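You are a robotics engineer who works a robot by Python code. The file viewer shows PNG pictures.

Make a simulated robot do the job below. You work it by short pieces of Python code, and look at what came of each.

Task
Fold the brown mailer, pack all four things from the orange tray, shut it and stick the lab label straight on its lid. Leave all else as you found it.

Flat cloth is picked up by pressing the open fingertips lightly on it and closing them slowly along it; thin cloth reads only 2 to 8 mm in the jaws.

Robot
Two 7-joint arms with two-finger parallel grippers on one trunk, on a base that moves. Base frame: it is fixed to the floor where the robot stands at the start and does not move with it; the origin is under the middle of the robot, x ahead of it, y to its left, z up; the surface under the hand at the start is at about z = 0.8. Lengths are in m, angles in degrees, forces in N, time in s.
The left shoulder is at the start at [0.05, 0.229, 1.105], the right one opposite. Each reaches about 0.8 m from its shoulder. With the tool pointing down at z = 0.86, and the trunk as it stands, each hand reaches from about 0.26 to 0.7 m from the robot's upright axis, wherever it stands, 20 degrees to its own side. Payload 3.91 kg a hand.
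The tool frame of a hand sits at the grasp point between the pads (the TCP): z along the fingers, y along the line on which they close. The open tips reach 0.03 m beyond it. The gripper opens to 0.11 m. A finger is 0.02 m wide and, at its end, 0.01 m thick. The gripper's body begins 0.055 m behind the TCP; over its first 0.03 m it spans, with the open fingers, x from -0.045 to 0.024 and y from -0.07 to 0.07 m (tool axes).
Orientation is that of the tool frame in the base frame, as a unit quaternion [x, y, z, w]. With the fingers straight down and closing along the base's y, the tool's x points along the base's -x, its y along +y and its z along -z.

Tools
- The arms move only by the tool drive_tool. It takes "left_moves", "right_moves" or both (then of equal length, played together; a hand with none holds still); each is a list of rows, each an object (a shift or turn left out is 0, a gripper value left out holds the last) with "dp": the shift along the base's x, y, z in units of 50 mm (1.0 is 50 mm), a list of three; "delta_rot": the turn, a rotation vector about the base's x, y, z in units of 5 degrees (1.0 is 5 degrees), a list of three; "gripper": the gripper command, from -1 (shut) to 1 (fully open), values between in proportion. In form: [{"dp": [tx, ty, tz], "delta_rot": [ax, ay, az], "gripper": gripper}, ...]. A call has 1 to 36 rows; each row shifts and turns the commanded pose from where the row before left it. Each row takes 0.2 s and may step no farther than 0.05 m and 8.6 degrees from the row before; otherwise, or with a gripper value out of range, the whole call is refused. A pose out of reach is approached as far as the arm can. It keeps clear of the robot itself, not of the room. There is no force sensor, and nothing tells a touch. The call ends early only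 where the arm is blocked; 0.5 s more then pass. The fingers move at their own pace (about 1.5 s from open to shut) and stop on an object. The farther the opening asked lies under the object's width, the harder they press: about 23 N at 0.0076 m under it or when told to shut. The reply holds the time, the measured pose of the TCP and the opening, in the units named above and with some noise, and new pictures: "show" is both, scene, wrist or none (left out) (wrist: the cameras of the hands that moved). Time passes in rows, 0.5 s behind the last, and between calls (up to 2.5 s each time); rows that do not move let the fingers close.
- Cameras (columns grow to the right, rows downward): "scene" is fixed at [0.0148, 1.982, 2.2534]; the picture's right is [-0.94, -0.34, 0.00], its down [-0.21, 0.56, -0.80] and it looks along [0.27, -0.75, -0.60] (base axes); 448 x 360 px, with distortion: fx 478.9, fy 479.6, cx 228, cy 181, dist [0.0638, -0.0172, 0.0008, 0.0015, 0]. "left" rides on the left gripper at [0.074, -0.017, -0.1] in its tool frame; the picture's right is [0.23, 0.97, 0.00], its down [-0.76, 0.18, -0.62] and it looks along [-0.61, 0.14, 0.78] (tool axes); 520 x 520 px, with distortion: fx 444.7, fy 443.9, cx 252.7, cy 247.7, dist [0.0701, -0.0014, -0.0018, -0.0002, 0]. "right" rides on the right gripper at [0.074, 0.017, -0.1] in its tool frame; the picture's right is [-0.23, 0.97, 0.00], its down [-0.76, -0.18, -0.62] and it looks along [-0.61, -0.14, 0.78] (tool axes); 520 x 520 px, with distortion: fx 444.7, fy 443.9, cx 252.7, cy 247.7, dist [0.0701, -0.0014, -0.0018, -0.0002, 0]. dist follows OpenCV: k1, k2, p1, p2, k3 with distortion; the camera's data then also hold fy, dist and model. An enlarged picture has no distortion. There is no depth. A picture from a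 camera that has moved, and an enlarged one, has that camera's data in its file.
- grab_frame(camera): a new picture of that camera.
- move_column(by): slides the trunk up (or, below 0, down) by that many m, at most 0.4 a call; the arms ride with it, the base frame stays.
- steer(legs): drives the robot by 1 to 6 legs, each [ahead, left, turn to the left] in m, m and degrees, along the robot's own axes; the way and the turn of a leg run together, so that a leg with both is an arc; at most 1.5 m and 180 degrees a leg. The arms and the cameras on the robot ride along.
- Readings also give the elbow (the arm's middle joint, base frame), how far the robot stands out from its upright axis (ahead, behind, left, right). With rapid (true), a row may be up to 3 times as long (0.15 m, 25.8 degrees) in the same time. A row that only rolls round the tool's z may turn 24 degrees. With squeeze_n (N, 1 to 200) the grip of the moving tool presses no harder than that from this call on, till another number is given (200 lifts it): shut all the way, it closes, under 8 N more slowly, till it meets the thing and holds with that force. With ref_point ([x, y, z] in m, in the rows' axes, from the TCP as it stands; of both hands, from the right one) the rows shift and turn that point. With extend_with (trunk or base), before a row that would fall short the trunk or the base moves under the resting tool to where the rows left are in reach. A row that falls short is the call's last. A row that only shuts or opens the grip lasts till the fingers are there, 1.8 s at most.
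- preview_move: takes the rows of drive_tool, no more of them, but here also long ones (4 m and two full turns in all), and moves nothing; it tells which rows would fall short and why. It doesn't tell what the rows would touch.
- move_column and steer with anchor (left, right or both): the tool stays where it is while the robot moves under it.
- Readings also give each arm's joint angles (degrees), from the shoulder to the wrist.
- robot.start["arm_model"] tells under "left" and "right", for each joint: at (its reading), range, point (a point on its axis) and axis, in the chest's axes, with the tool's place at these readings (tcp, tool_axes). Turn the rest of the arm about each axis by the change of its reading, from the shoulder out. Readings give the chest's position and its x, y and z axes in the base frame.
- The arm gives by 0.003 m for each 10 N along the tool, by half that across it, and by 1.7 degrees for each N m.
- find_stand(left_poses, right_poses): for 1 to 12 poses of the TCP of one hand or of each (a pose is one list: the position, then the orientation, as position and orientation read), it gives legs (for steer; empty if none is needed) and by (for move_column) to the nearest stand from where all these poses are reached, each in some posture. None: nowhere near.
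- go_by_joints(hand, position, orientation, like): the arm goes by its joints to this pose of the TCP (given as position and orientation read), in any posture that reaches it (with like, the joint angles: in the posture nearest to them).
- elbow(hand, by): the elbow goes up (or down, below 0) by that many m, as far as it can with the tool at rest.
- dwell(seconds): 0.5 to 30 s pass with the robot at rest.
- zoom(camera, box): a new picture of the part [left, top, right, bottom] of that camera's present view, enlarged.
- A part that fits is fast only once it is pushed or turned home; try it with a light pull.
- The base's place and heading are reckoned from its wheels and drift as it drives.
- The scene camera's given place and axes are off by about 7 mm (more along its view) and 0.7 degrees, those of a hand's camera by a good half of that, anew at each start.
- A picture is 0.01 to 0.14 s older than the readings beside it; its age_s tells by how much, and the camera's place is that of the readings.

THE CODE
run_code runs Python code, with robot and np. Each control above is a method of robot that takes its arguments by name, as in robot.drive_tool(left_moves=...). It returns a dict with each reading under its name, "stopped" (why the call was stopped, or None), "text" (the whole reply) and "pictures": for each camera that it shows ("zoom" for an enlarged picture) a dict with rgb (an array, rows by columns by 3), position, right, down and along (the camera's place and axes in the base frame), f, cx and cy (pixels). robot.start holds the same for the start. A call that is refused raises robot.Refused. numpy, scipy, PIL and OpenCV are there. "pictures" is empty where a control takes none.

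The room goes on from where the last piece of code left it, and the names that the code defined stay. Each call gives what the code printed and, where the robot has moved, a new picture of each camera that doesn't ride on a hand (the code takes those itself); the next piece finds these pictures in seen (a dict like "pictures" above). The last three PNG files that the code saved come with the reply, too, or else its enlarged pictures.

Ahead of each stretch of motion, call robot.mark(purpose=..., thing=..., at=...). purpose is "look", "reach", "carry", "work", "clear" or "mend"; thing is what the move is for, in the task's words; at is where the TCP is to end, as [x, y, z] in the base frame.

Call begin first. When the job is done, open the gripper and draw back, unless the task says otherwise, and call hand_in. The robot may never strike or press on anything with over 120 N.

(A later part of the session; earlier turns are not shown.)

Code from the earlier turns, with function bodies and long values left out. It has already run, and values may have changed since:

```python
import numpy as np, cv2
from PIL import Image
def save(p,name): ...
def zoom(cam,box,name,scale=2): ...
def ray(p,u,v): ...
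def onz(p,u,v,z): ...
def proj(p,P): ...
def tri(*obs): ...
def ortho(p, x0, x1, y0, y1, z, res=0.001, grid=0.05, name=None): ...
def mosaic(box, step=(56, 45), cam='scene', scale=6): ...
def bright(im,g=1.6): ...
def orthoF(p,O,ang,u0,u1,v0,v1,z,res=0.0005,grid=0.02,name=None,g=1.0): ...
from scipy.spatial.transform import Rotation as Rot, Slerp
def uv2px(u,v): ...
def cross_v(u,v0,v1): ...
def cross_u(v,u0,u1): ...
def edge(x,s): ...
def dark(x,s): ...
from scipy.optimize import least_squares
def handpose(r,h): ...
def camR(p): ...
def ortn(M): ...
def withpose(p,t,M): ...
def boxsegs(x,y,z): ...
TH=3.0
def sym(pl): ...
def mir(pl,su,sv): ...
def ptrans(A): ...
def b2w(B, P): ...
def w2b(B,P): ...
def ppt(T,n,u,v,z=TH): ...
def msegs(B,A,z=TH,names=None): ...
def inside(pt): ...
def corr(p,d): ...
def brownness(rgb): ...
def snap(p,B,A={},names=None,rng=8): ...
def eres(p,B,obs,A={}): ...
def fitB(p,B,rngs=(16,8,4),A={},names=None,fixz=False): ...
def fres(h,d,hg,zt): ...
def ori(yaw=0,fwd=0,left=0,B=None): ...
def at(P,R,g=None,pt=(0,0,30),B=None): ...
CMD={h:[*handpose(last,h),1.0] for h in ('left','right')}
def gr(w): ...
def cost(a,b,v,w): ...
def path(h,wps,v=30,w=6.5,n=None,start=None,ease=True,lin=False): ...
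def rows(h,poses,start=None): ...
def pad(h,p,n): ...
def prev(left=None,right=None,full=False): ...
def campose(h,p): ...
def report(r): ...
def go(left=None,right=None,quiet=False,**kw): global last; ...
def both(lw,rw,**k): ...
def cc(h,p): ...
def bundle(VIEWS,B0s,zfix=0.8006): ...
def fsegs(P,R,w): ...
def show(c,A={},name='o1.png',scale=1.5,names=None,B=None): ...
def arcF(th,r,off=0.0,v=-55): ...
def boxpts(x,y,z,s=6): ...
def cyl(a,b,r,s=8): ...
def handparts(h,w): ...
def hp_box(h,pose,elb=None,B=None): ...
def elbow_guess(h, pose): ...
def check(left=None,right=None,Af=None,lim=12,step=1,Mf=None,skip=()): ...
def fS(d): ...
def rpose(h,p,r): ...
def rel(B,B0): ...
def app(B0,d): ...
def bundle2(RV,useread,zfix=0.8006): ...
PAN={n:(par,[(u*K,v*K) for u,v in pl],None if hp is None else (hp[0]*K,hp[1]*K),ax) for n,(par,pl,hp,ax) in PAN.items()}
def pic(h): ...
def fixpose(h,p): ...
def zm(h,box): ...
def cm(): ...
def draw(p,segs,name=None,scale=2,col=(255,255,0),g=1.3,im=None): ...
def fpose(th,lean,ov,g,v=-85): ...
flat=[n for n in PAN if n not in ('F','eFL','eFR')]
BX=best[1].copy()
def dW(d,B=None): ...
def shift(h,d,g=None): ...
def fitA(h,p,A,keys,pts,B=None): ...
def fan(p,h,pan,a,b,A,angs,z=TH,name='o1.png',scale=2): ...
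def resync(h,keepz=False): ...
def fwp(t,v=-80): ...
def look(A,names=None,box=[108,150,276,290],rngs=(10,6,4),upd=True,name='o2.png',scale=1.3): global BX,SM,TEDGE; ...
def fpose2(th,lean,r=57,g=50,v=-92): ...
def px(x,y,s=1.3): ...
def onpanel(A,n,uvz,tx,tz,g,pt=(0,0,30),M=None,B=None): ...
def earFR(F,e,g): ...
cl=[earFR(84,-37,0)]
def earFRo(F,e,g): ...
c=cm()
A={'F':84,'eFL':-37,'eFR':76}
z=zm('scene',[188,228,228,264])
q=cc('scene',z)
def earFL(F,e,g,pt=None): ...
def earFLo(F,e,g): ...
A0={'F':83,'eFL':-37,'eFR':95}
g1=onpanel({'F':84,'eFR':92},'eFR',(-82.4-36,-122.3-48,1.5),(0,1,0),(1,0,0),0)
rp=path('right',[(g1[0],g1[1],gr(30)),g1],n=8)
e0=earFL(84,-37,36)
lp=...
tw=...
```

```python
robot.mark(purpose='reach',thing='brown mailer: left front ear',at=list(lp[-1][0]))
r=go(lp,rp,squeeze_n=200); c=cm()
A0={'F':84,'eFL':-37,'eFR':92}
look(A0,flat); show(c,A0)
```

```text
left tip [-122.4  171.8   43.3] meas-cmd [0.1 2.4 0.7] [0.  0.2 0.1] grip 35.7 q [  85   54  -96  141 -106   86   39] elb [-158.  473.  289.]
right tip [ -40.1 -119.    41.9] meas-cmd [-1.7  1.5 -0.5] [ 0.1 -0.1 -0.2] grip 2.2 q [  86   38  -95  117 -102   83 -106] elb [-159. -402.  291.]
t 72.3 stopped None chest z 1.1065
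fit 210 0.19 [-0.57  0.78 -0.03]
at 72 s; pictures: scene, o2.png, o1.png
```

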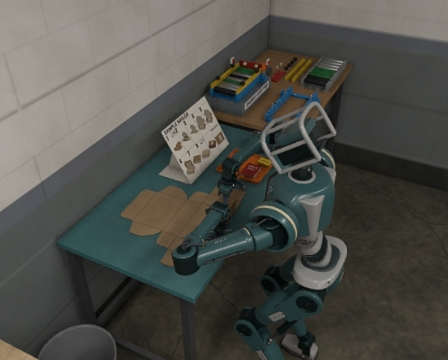

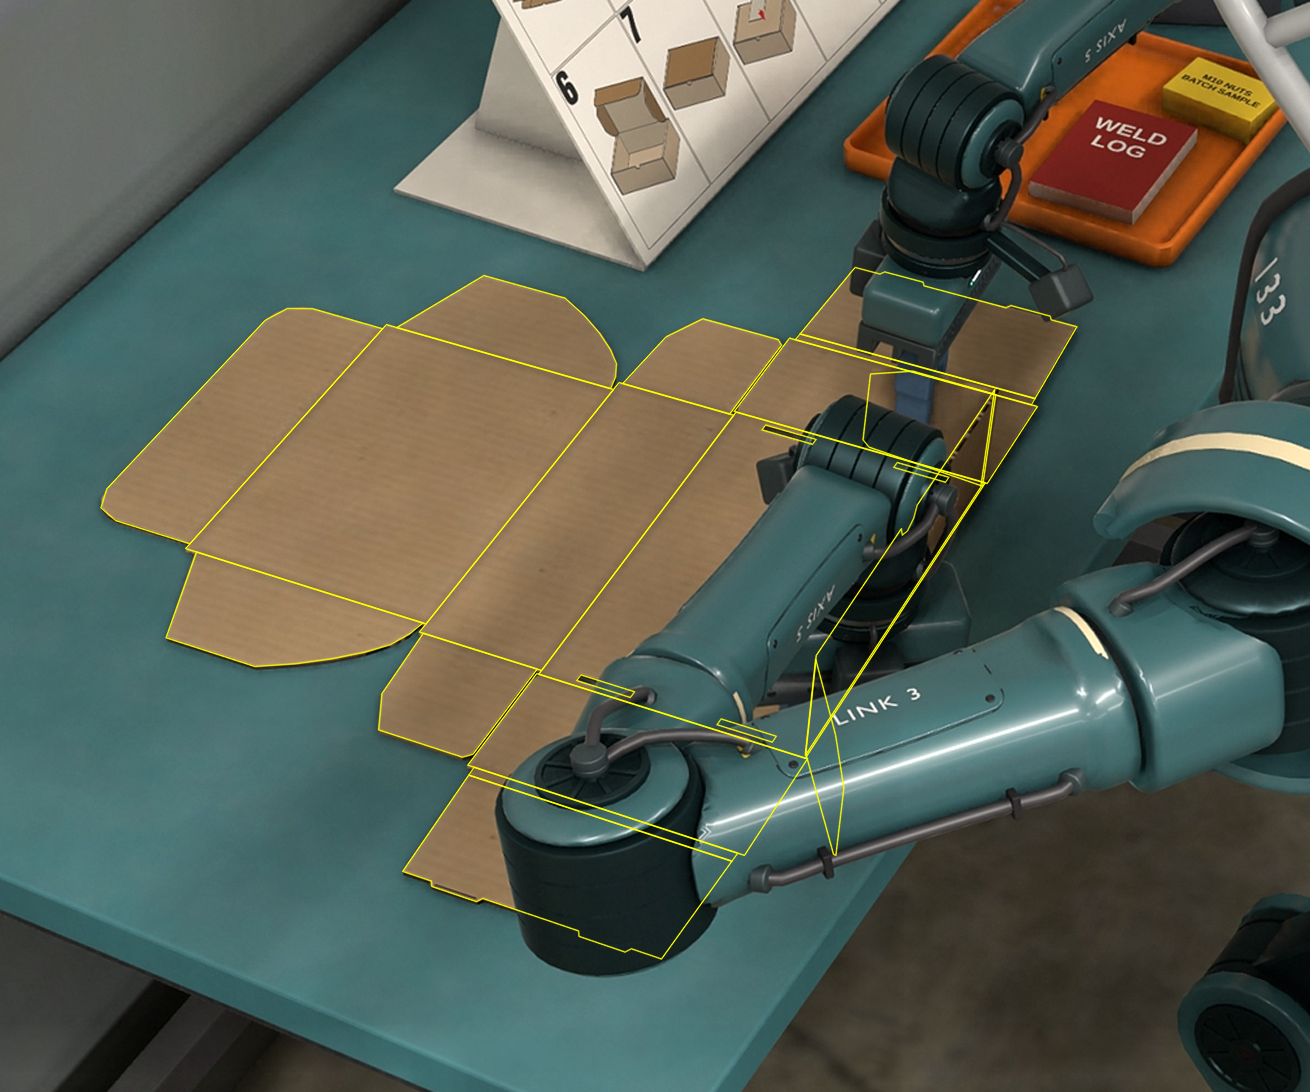

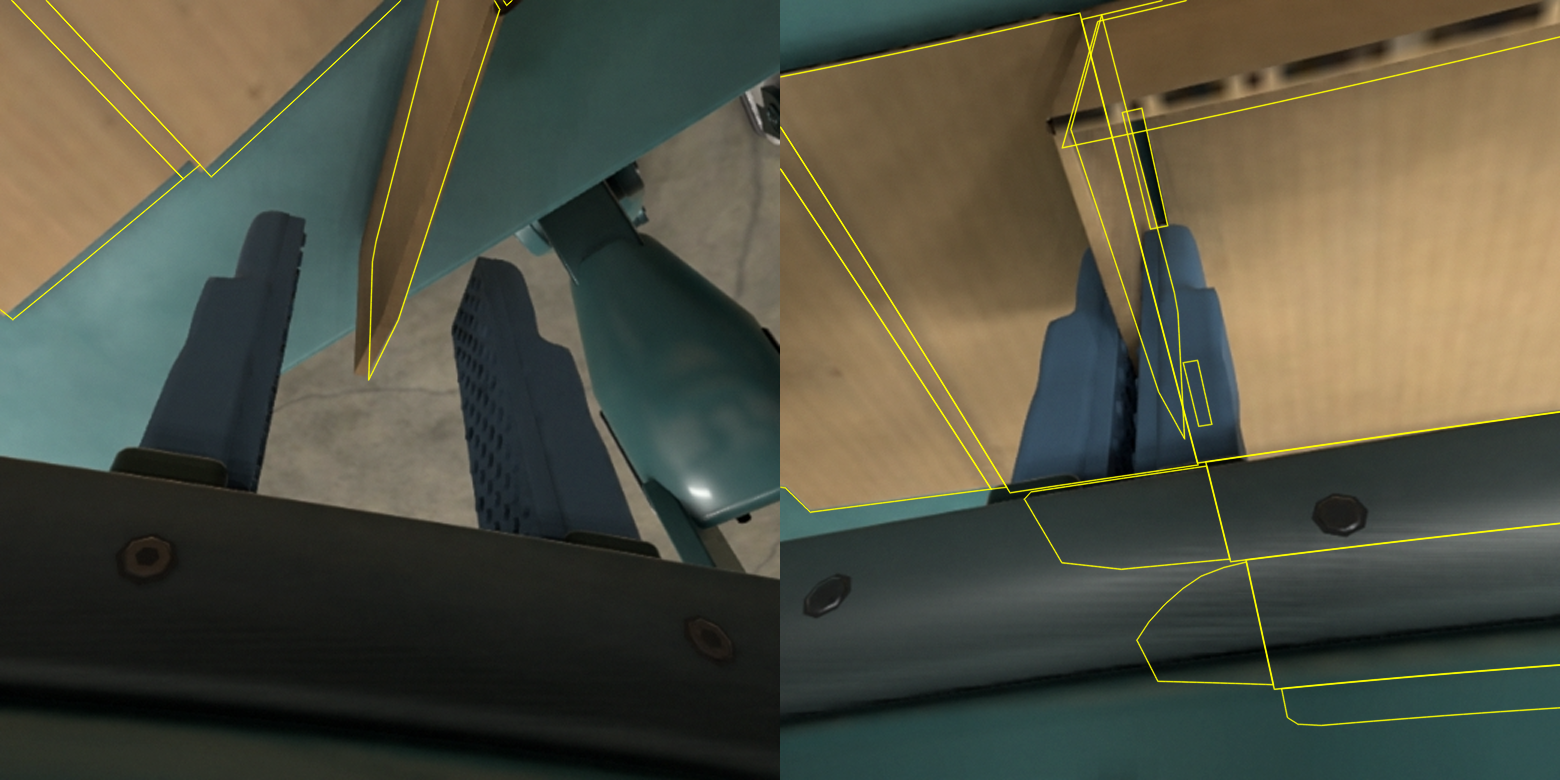

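```python
cl=[earFL(84,-37,0)]
tw=path('left',[earFL(np.interp(e,[-37,0,40],[84,85,84]),e,0) for e in list(range(-30,151,10))+[156]],v=12,w=8.3,start=cl[0])
robot.mark(purpose='work',thing='brown mailer: fold the left front ear in',at=list(tw[-1][0]))
r=go(cl+tw,None,squeeze_n=12); c=cm()
show(c,{'F':84,'eFL':156,'eFR':92},name='o3.png')
robot.dwell(seconds=12)
lp=path('left',[earFLo(84,e,g) for e,g in ((147,3),(136,10),(124,18),(110,27),(95,36),(78,44))],v=14,w=8.3)
robot.mark(purpose='clear',thing='brown mailer: left front ear',at=list(lp[-1][0]))
r=go(lp,None); c=cm()
A={'F':82.5,'eFL':92,'eFR':92}
look(A,flat); 
fan(c['left'],'left','eFL',(-158.3,122.3),(-154.8,174.2),A,range(60,121,5))
```

```text
left tip [-62.6  69.6  49.1] meas-cmd [0.6 1.2 0.3] [ 0.1 -0.2 -0.1] grip 2.5 q [  94   30 -102  121  -98   80 -151] elb [-84. 366. 325.]
right tip [ -39.1 -120.8   41.3] meas-cmd [-1.3  0.5 -1.1] [ 0.2  0.  -0.4] grip 2.2 q [  86   38  -95  117 -102   83 -106] elb [-157. -403.  288.]
t 78.0 stopped None chest z 1.1066
left tip [-24.7 116.6  52.4] meas-cmd [ 0.8  2.1 -0.4] [-0.1  0.1 -0.2] grip 46.6 q [ 93  39 -99 118 -98  82 -85] elb [-103.  407.  309.]
right tip [ -38.5 -120.1   42.4] meas-cmd [-0.8  1.2  0. ] [ 0.2 -0.1 -0.2] grip 2.2 q [  87   38  -95  117 -101   84 -106] elb [-160. -403.  286.]
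t 92.7 stopped None chest z 1.1028
fit 199 0.21 [-1.03  1.62  0.49]
at 93 s; pictures: scene, o3.png, o2.png, o1.png
```

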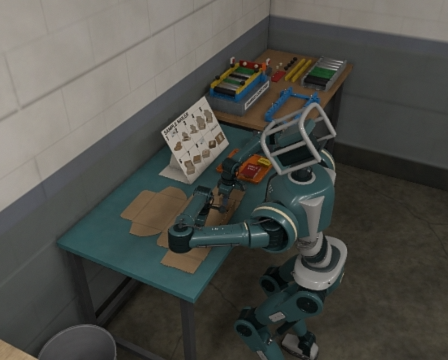

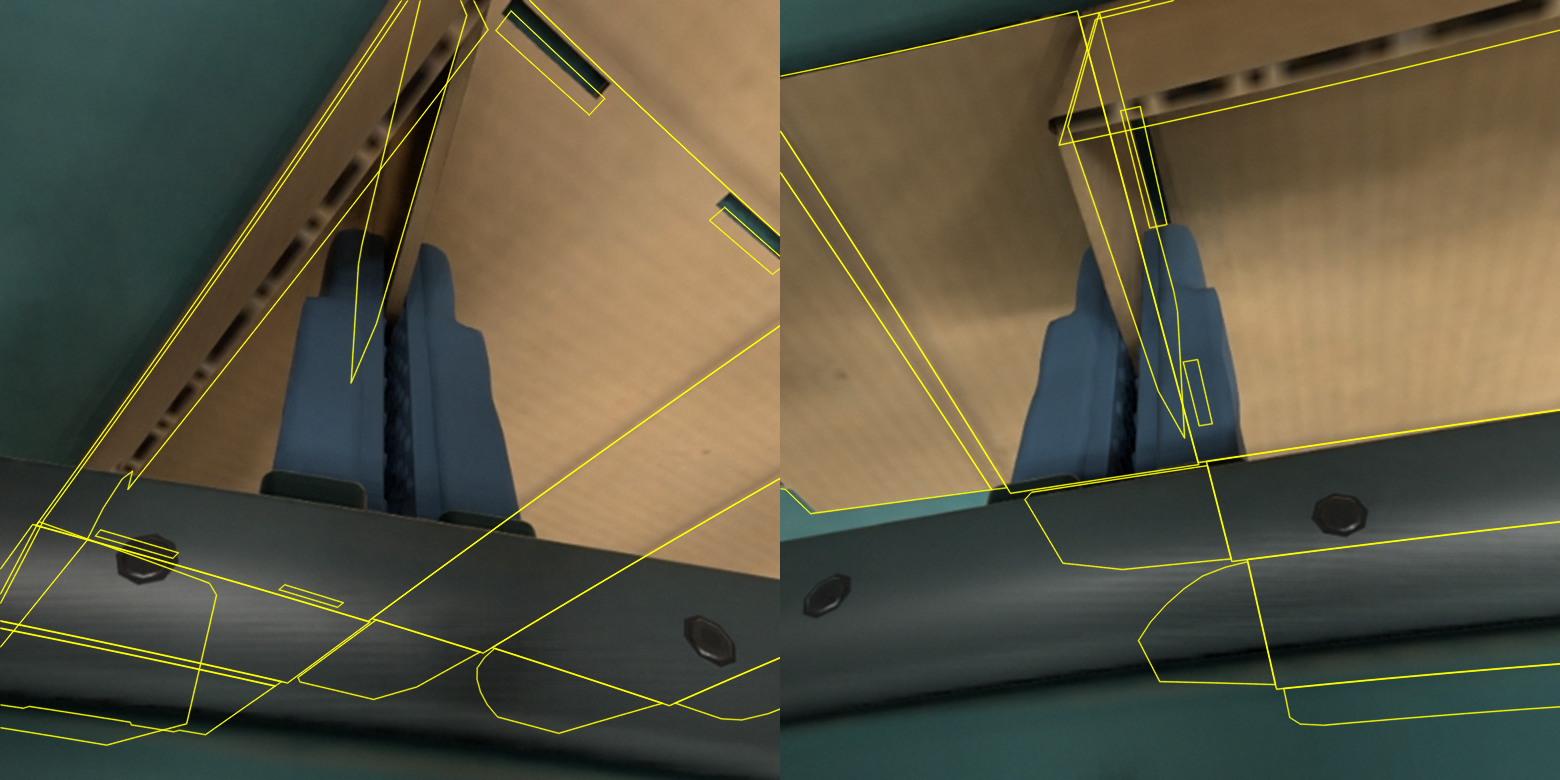

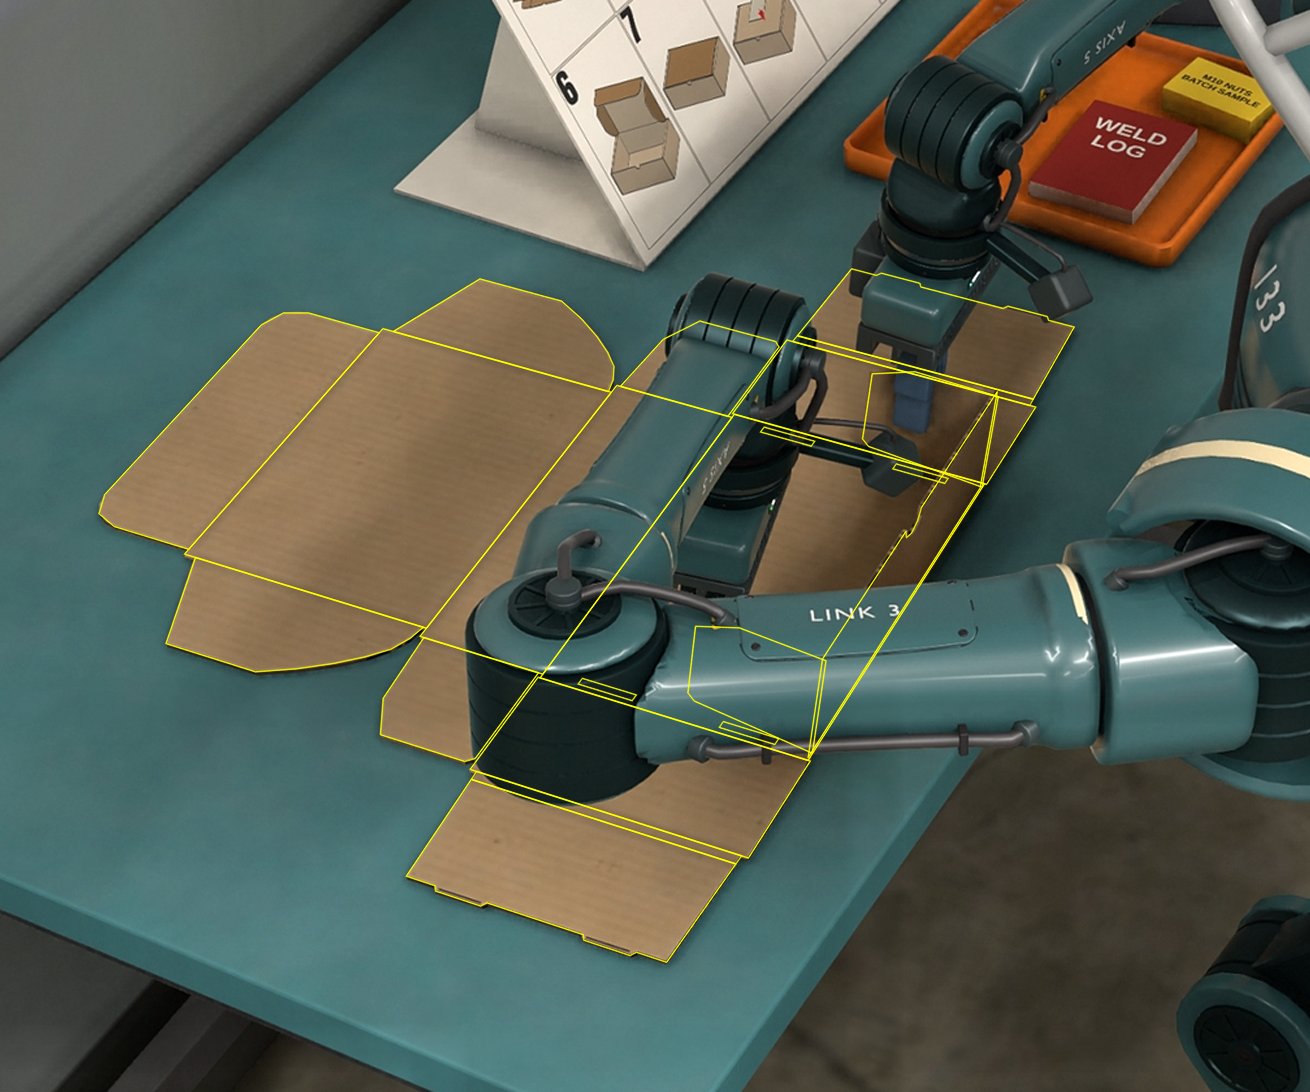

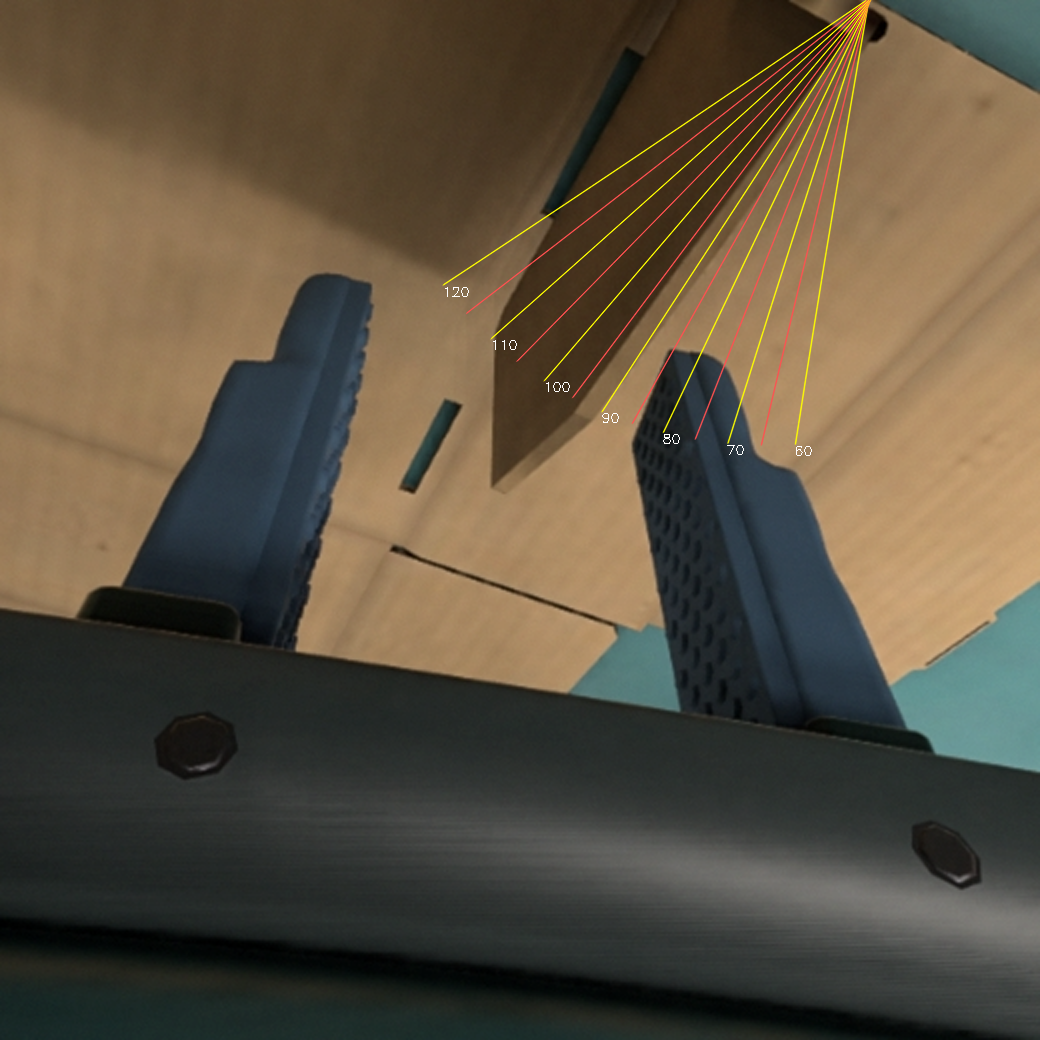

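```python
def Mrot(pivot,rv,tr=(0,0,0)):
    M=np.eye(4); R=Rot.from_rotvec(np.radians(rv)).as_matrix(); M[:3,:3]=R; M[:3,3]=np.array(pivot)-R@np.array(pivot)+np.array(tr); return M
def applyM(M,pose,rot=None,B=None):
    B=BX if B is None else B; Rz=Rot.from_euler('z',B[3],degrees=True)
    p=(M@np.r_[w2b(B,pose[0]),1])[:3]; Rm=Rot.from_matrix(M[:3,:3]) if rot is None else Rot.from_rotvec(np.radians(rot))
    return (b2w(B,p),Rz*Rm*Rz.inv()*pose[1],pose[2])
D=35
def Ml(s): return Mrot((393,-90,0),(10*s,7*s,0),(-D*s,0,0))
A1={'F':82,'eFL':92,'eFR':92}
R_grip=tuple(CMD['right'])
def flapL(A,g,M=None,cam=-1,out=0,B=None,uu=218): return onpanel({**A1,**A},'dL',(uu,148+out,1.5),(cam,0,0),(0,-1,0),g,M=M,B=B)
lift=[applyM(Ml(s),R_grip,rot=(10*s,0,0)) for s in (0.5,1)]
pre=flapL({'dL':10},52,Ml(1),out=58); pre=(pre[0]+[0,0,-0.008],pre[1],pre[2])
print('pre tip',w2b(BX,pre[0]+pre[1].apply([0,0,.03])))
lp=path('left',[at((-15,128,105),ori(yaw=-8,left=-6),gr(48)),at((85,190,135),ori(left=-40),gr(52)),pre],v=26,w=7)
rp=[R_grip]*(len(lp)-8)+path('right',lift,n=9)
n0=len(lp)-8
check(lp,rp,A1,lim=20,Mf=lambda i:Ml(np.clip((i-n0+0.5)/8,0,1))); prev(lp,rp)
BXn=np.array(app(BX,(-D,0,0)))
def Bfold(t): return {'B':t,'lid':np.interp(t,[15,50,140],[0,-18,-75]),'dL':20}
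fold=[flapL(Bfold(t),0,B=BXn) for t in (18,30,45,60,75,90,105,120,130,140)]
hold=at((-22,38,-6),ori(),1.0,B=BXn)
prev(lp[3::4]+[flapL({'dL':10},52,Ml(1))]+fold,rp[3::4]+[rp[-1],(hold[0]+[0,0,.1],hold[1],1.)]+[hold]*9)
```

```text
pre tip [189.5297 195.2884  81.1735]
15 rows; close: {'Lfing-eFL': (13.0, 0), 'Rfing-eFR': (-0.3, 14)}
15 rows: left hand would fall short: row 14 (row 14: joint 7 at its end (1 is at the shoulder); short by 0.012 m and 3.0 degrees; another posture of the arm reaches the last pose; with extend_with the robot looks for a place from which the rows are in reach)
14 rows: left hand would fall short: row 4, 5, 6, 7, 8, 9, 10, 11, 12, 13, 14 (row 4: joint 7 at its end (1 is at the shoulder); short by 0.006 m and 1.0 degrees; another posture of the arm reaches the last pose; with extend_with the robot looks for a place from which the rows are in reach)
at 93 s; pictures: scene
```

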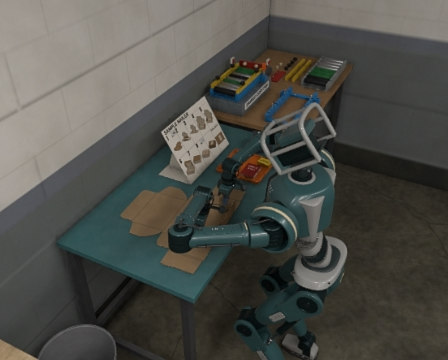

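```python
def flapL(A,g,M=None,cam=1,out=0,B=None,uu=218): return onpanel({**A1,**A},'dL',(uu,148+out,1.5),(cam,0,0),(0,-1,0),g,M=M,B=B)
pre=flapL({'dL':10},52,Ml(1),out=58); pre=(pre[0]+[0,0,-0.008],pre[1],pre[2])
lp=path('left',[at((-15,126,105),ori(yaw=12,left=-4),gr(48)),at((40,165,135),ori(yaw=75,left=-22),gr(52)),at((125,200,120),ori(yaw=140,left=-48),gr(52)),pre],v=26,w=8.3)
n0=len(lp)-9
rp=[R_grip]*n0+path('right',lift,n=9)
check(lp,rp,A1,lim=20,Mf=lambda i:Ml(np.clip((i-n0+0.5)/8,0,1))); prev(lp,rp)
fold=[flapL(Bfold(t),0,B=BXn) for t in (18,30,45,60,75,90,105,120,130,140)]
k=len(lp[3::4])
prev(lp[3::4]+[flapL({'dL':10},52,Ml(1))]+fold,[rp[-1]]*k+[(hold[0]+[0,0,.1],hold[1],1.)]+[hold]*10)
BXs=BX; BX=BXn; check(fold,[hold]*10,lambda i:{**A1,**Bfold((18,30,45,60,75,90,105,120,130,140)[i])},lim=20); BX=BXs
```

```text
26 rows; close: {'Lfing-eFL': (14.3, 0), 'Rfing-eFR': (-0.3, 25)}
26 rows: every row is in reach
17 rows: every row is in reach
10 rows; close: {'Lfing-dL': (-1.0, 0), 'Lbody-table': (18.0, 0), 'Rfing-table': (-6.0, 0), 'Rfing-base': (-0.4, 0), 'Rfing-eFL': (8.2, 9), 'Rbody-eFL': (10.9, 0), 'Rbody-lid': (10.6, 9)}
at 93 s; pictures: scene
```

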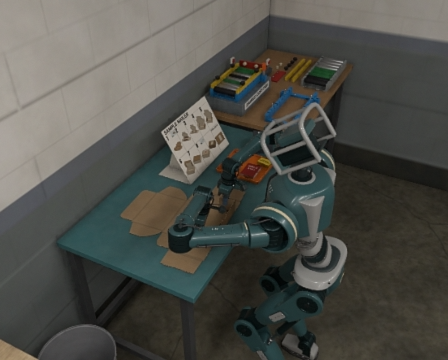

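```python
robot.mark(purpose='reach',thing='brown mailer: left lid flap, blank tipped up',at=list(lp[-1][0]))
r=go(lp,rp,squeeze_n=200); c=cm()
def msegsM(M,A,names=None,z=TH,B=None):
    B=BX if B is None else B
    return [tuple(b2w(B,(M@np.r_[w2b(B,p),1])[:3]) for p in s) for s in msegs(B,A,names=names,z=z)]
SM=mosaic([108,150,276,290]); draw(cc('scene',SM),msegsM(Ml(1),A1),'o2.png',scale=1.3,g=1.6)
Image.fromarray(np.hstack([draw(cc(h,p),msegsM(Ml(1),A1),scale=1.5) for h,p in c.items()])).save('o1.png')
```

```text
left tip [189.2 198.7  80.8] meas-cmd [-0.3  3.5 -0.5] [-0.1  0.3  0. ] grip 51.4 q [ 73  32 -84  26 -24  89  -7] elb [-95. 375. 229.]
right tip [ -61.3 -132.7   85.9] meas-cmd [ 0.   1.6 -2.2] [-0.3  0.4 -0.4] grip 2.2 q [  88   49  -88  124  -93   80 -110] elb [-203. -446.  299.]
t 98.5 stopped None chest z 1.1054
at 98 s; pictures: scene, o2.png, o1.png
```

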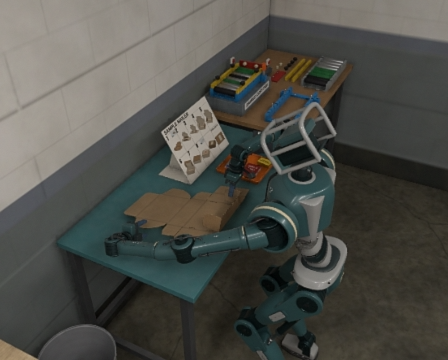

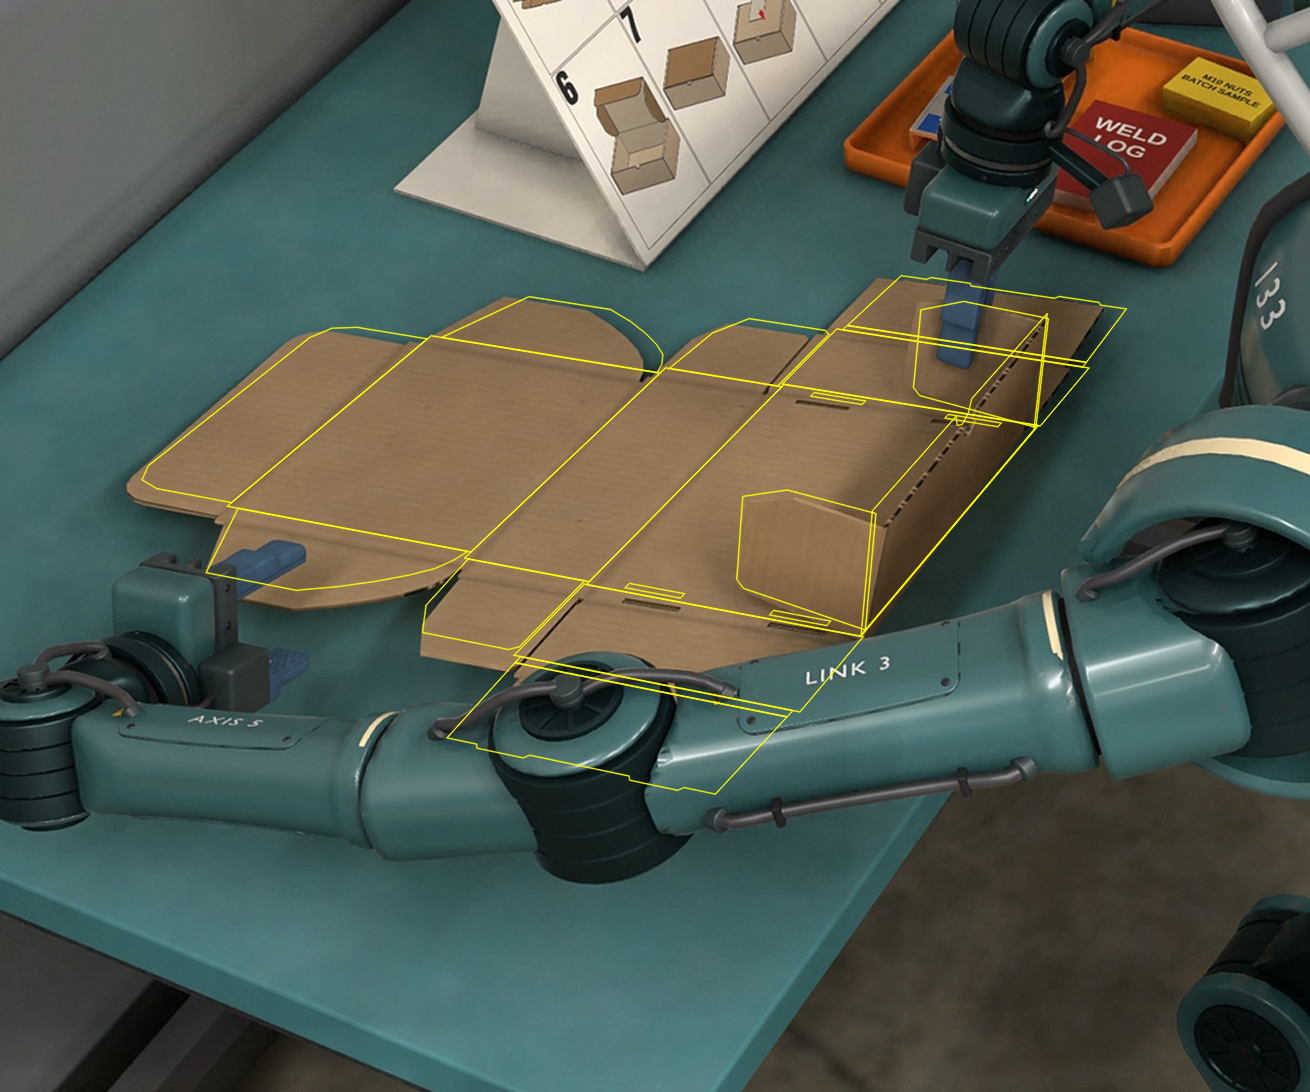

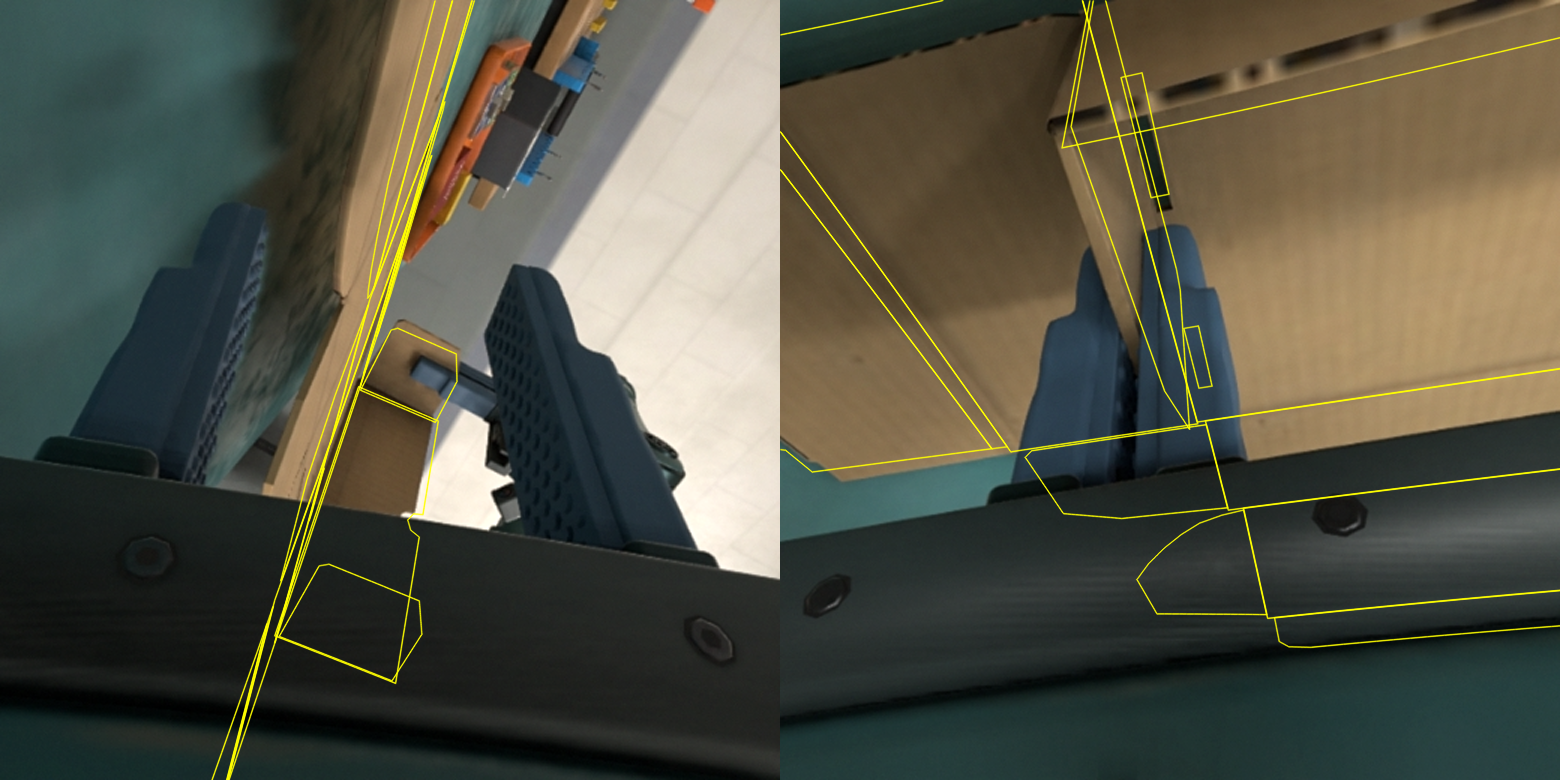

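```python
def ptrans(A):
    T={}
    for n,(par,pl,hp,ax) in PAN.items():
        if par is None: T[n]=Mrot((0,0,0),[A.get(k,0) for k in ('rx','ry','rz')],[A.get(k,0) for k in ('tx','ty','tz')]); continue
        R=Rot.from_rotvec(np.radians(A.get(n,0))*np.array(ax,float)).as_matrix(); h=np.array([hp[0],hp[1],TH/2])
        M=np.eye(4); M[:3,:3]=R; M[:3,3]=h-R@h; T[n]=T[par]@M
    return T
def fitAll(A,prior,pts=(),snaps=(),rngs=(0,)):
    """prior: key->sigma; pts: (h,pic,panel,u,v,z,pixel); snaps: (h,pic,names)"""
    keys=list(prior); x0=np.array([A.get(k,0) for k in keys],float); x=x0.copy(); sg=np.array([prior[k] for k in keys],float)
    Q=[(cc(h,p),n,u,v,z,np.array(pp)) for h,p,n,u,v,z,pp in pts]
    for rg in rngs:
        Ac={**A,**dict(zip(keys,x))}; O=[(cc(h,p),snap(cc(h,p),BX,Ac,nm,rg)) for h,p,nm in snaps]
        def f(x):
            Ac={**A,**dict(zip(keys,x))}; T=ptrans(Ac)
            return np.concatenate([(proj(q,b2w(BX,ppt(T,n,u,v,z)))[0]-pp)/1.5 for q,n,u,v,z,pp in Q]+[eres(q,BX,o,Ac)/1.5 for q,o in O]+[(x-x0)/sg])
        s=least_squares(f,x,loss='soft_l1'); x=s.x
    print({k:round(float(v),1) for k,v in zip(keys,x)},'pt res',(s.fun[:2*len(Q)]*1.5).round(1),'edges',[len(o) for q,o in O],'med',np.median(np.abs(s.fun)).round(2))
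    return {**A,**dict(zip(keys,x))}
M1=Ml(1); rv=np.degrees(Rot.from_matrix(M1[:3,:3]).as_rotvec())
Ag={**A1,'tx':M1[0,3]+6,'ty':M1[1,3]+2,'tz':M1[2,3]-3,'rx':9,'ry':6.5,'rz':2}
pts=[('scene',SM,'dL',289.8,183.8,3,px(206,590)),('scene',SM,'dL',231.3,183.8,3,px(297,605)),('scene',SM,'eBL',141.9,199.8,3,px(422,652)),('scene',SM,'IR',76.4,-286.5,3,px(878,279)),('scene',SM,'IR',-76.4,-286.5,3,px(1101,308)),
 ('scene',SM,'base',60.5,119,3,px(623,601)),('scene',SM,'base',60.5,-119,3,px(796,403)),('scene',SM,'dR',289.8,-183.8,3,px(506,298)),
 ('left',c['left'],'dL',231.3,183.8,1.5,px(349,205,1.5)),('left',c['left'],'eBL',141.9,199.8,1.5,px(274,487,1.5))][:8]
pr=dict(tx=20,ty=20,tz=20,rx=5,ry=5,rz=5,B=3,lid=3,tuck=3,dL=2,dR=3,SR=3,SL=2)
Af=fitAll(Ag,pr,pts,[('scene',SM,flat)],rngs=(10,6,4))
draw(cc('scene',SM),msegs(BX,Af),'o2.png',scale=1.3,g=1.6); show(c,Af)
```

```text
{'tx': -25.5, 'ty': -4.0, 'tz': 55.5, 'rx': 9.0, 'ry': 7.0, 'rz': 1.9, 'B': 0.5, 'lid': 1.3, 'tuck': 0.2, 'dL': 0.7, 'dR': 2.3, 'SR': -0.4, 'SL': -0.1} pt res [-7.  -0.4 -6.   2.5 -1.9  1.2 -0.6 -0.7  2.1 -0.5 -0.7  0.1 -0.5 -1.8 -1.5 -1.6] edges [172] med 0.16
at 98 s; pictures: o2.png, o1.png
```

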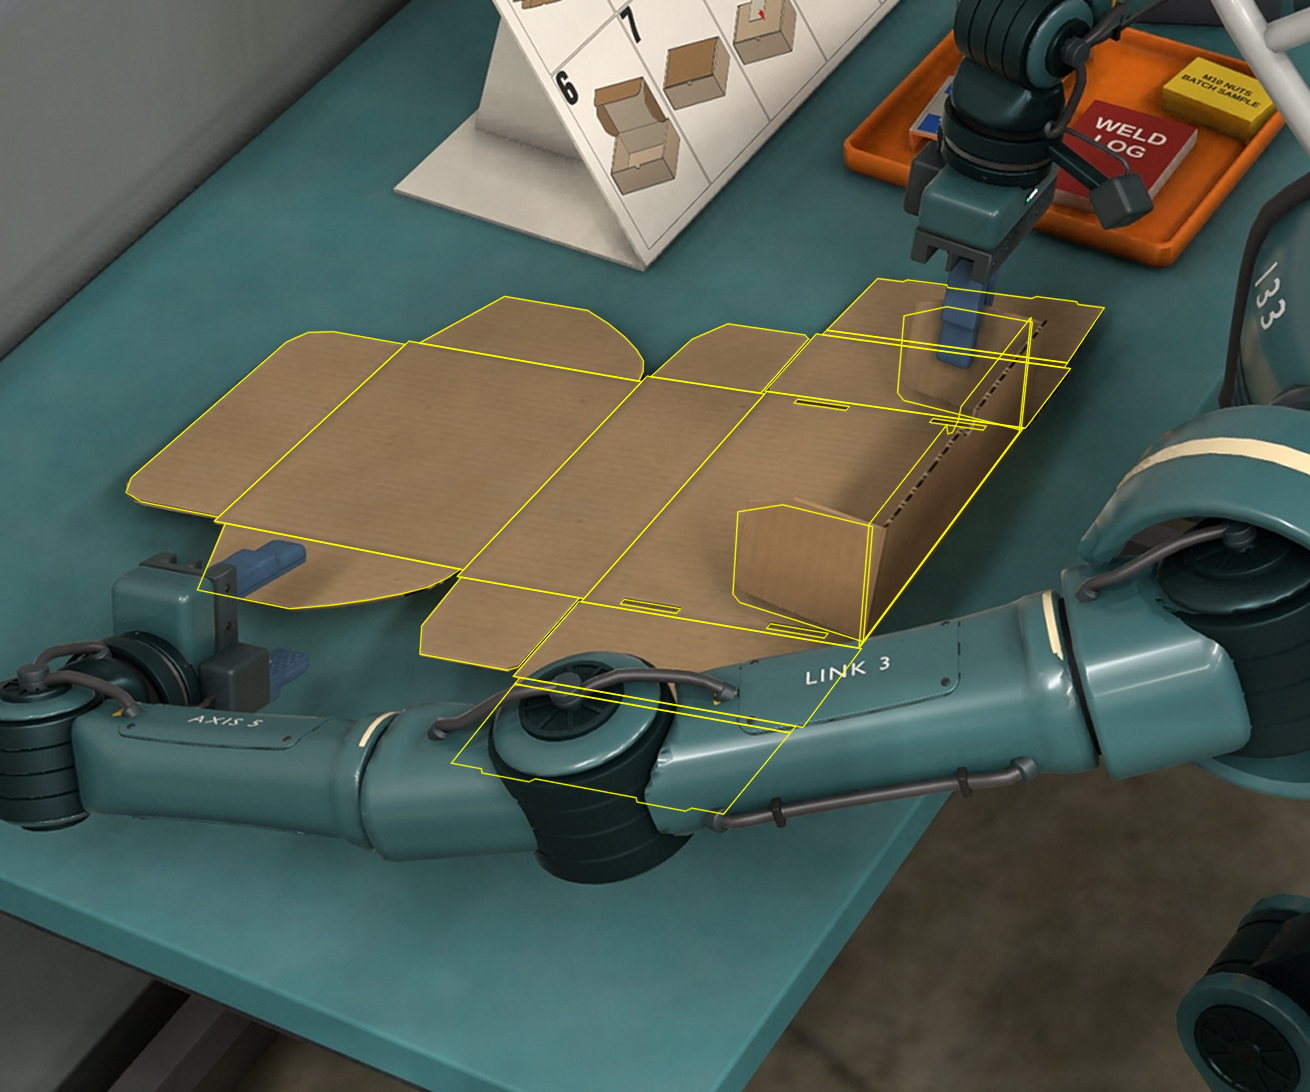

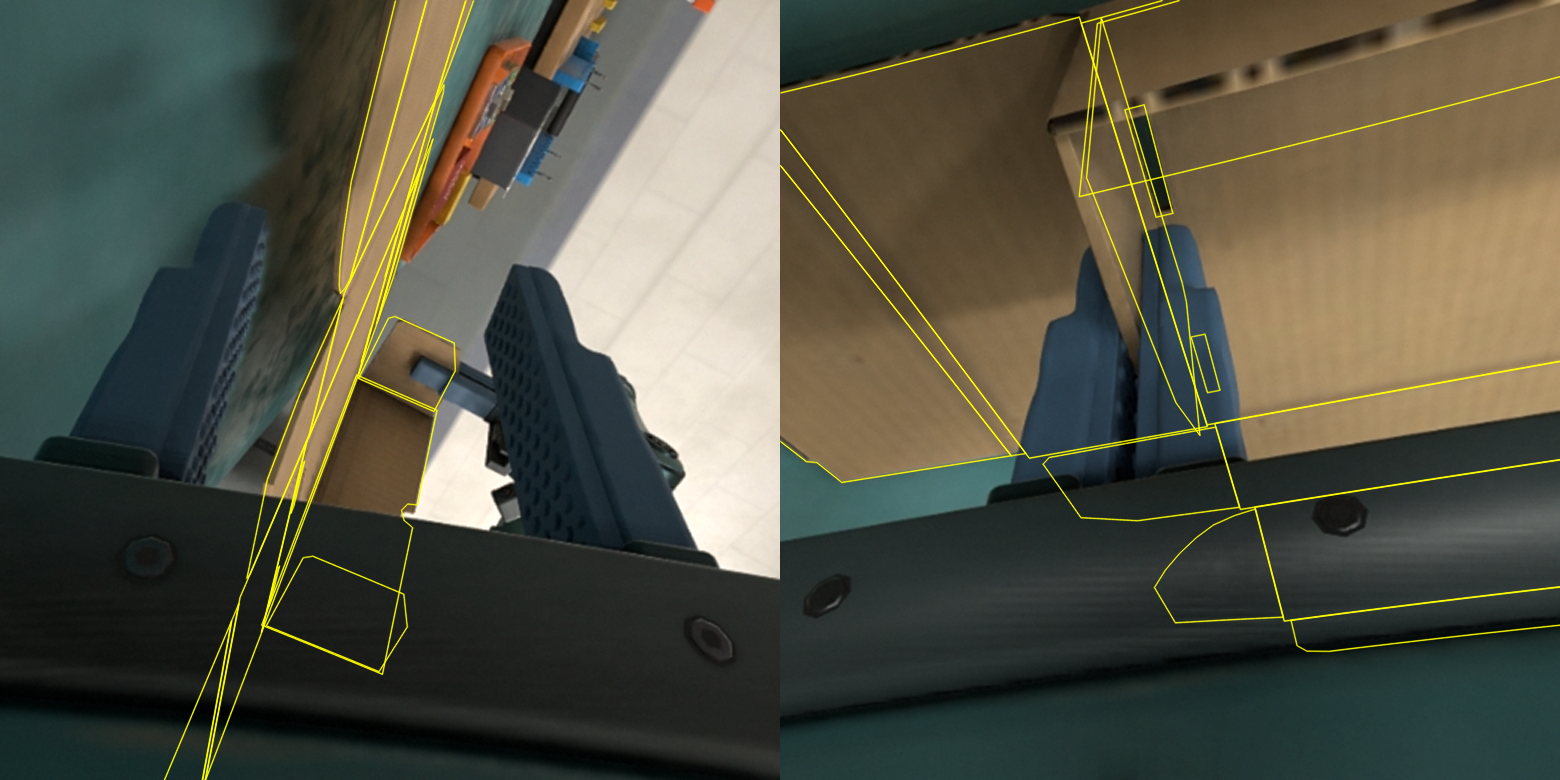

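```python
Af['F']=75
OFFL=np.array([0,-2.5,0.])   # the left hand lands this much off its command
def flapL(A,g,out=0,B=None):
    p=onpanel({**A1,**A},'dL',(218,148+out,1.5),(1,0,0),(0,-1,0),g,B=B); return (p[0]+dW(OFFL),p[1],p[2])
lp=path('left',[flapL({**Af,'dL':8},40,out=20),flapL({**Af,'dL':8},24)],v=12)+[flapL({**Af,'dL':8},0)]
Ae={**A1,'F':84,'tx':-35,'ty':0,'rz':-3,'B':24,'lid':-4,'dL':20}
def mixA(Aa,Ab,s): return {k:Aa.get(k,0)*(1-s)+Ab.get(k,0)*s for k in set(Aa)|set(Ab)}
Tg=ptrans({'F':82.5,'eFR':92})['eFR']
def gripR(A): return applyM(ptrans(A)['eFR']@np.linalg.inv(Tg),R_grip)
gp=gripR({**Af,'eFR':90}); print('model grip vs command',(w2b(BX,gp[0])-w2b(BX,CMD['right'][0])).round(1),np.degrees((gp[1]*CMD['right'][1].inv()).as_rotvec()).round(1))
As=[mixA({**Af,'dL':8,'eFR':90},Ae,s) for s in (0.25,0.5,0.75,1)]
lp2=path('left',[flapL(A,0) for A in As],n=9,start=lp[-1]); rp2=path('right',[gripR(A) for A in As],n=9)
prev(lp+lp2,[tuple(CMD['right'])]*len(lp)+rp2); check(lp2,rp2,lambda i:mixA({**Af,'dL':8,'eFR':90},Ae,min(1,(i+.5)/8)),lim=15)
print([w2b(BX,p[0]).round() for p in lp2[::4]])
```

```text
model grip vs command [ 1.  -1.6 -0.3] [-0.6 -0.2 -0.7]
16 rows: every row is in reach
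9 rows; close: {'Lfing-dL': (-0.7, 0), 'Rfing-eFR': (-0.3, 0)}
[array([188., 174.,  70.]), array([186., 165.,  72.]), array([174., 161.,  73.])]
at 98 s; pictures: scene
```

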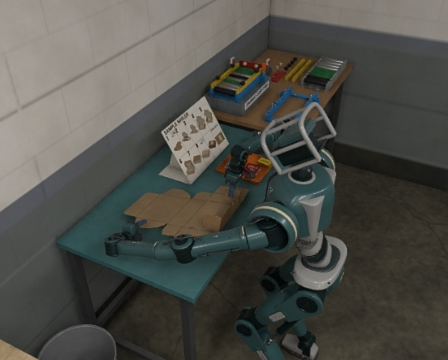

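```python
robot.mark(purpose='reach',thing='brown mailer: left lid flap',at=list(lp[-1][0]))
r=go(lp,None); c=cm(); show({'left':c['left']},{**Af,'dL':8},name='o3.png')
assert 0.001<r['left_grip_width']<0.005
robot.mark(purpose='carry',thing='brown mailer: base down, back wall begun',at=list(rp2[-1][0]))
r=go(lp2,rp2); c=cm()
BX=np.array(app(BX,(-35,0,-3)))
A={**A1,'F':84,'B':24,'lid':-4,'dL':20}
basep=['base','SL','SR','TL','TR','IL','IR']
look(A,basep); show(c,A)
```

```text
left tip [187.6 149.9  62. ] meas-cmd [-0.6  2.8  0.7] [ 0.2 -0.1 -0.2] grip 2.4 q [ 69  33 -81  36 -23  78  -8] elb [-99. 379. 210.]
right tip [ -61.8 -132.5   86.1] meas-cmd [-0.5  1.7 -2. ] [-0.1  0.3 -0.2] grip 2.2 q [  88   49  -88  124  -93   80 -110] elb [-203. -446.  299.]
t 100.6 stopped None chest z 1.1053
left tip [178.3 137.3  63.8] meas-cmd [2.  4.7 0.3] [0.1 0.2 0.1] grip 2.4 q [ 68  40 -81  52 -25  66 -28] elb [-118.  409.  212.]
right tip [ -80.3 -117.7   39.9] meas-cmd [-2.   3.  -1.2] [-0.2  0.4  0. ] grip 2.2 q [  86   39  -94  124 -101   86  -98] elb [-164. -410.  283.]
t 102.8 stopped None chest z 1.1032
fit 39 0.26 [ -0.52 -11.94   0.54]
at 103 s; pictures: scene, o3.png, o2.png, o1.png
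```

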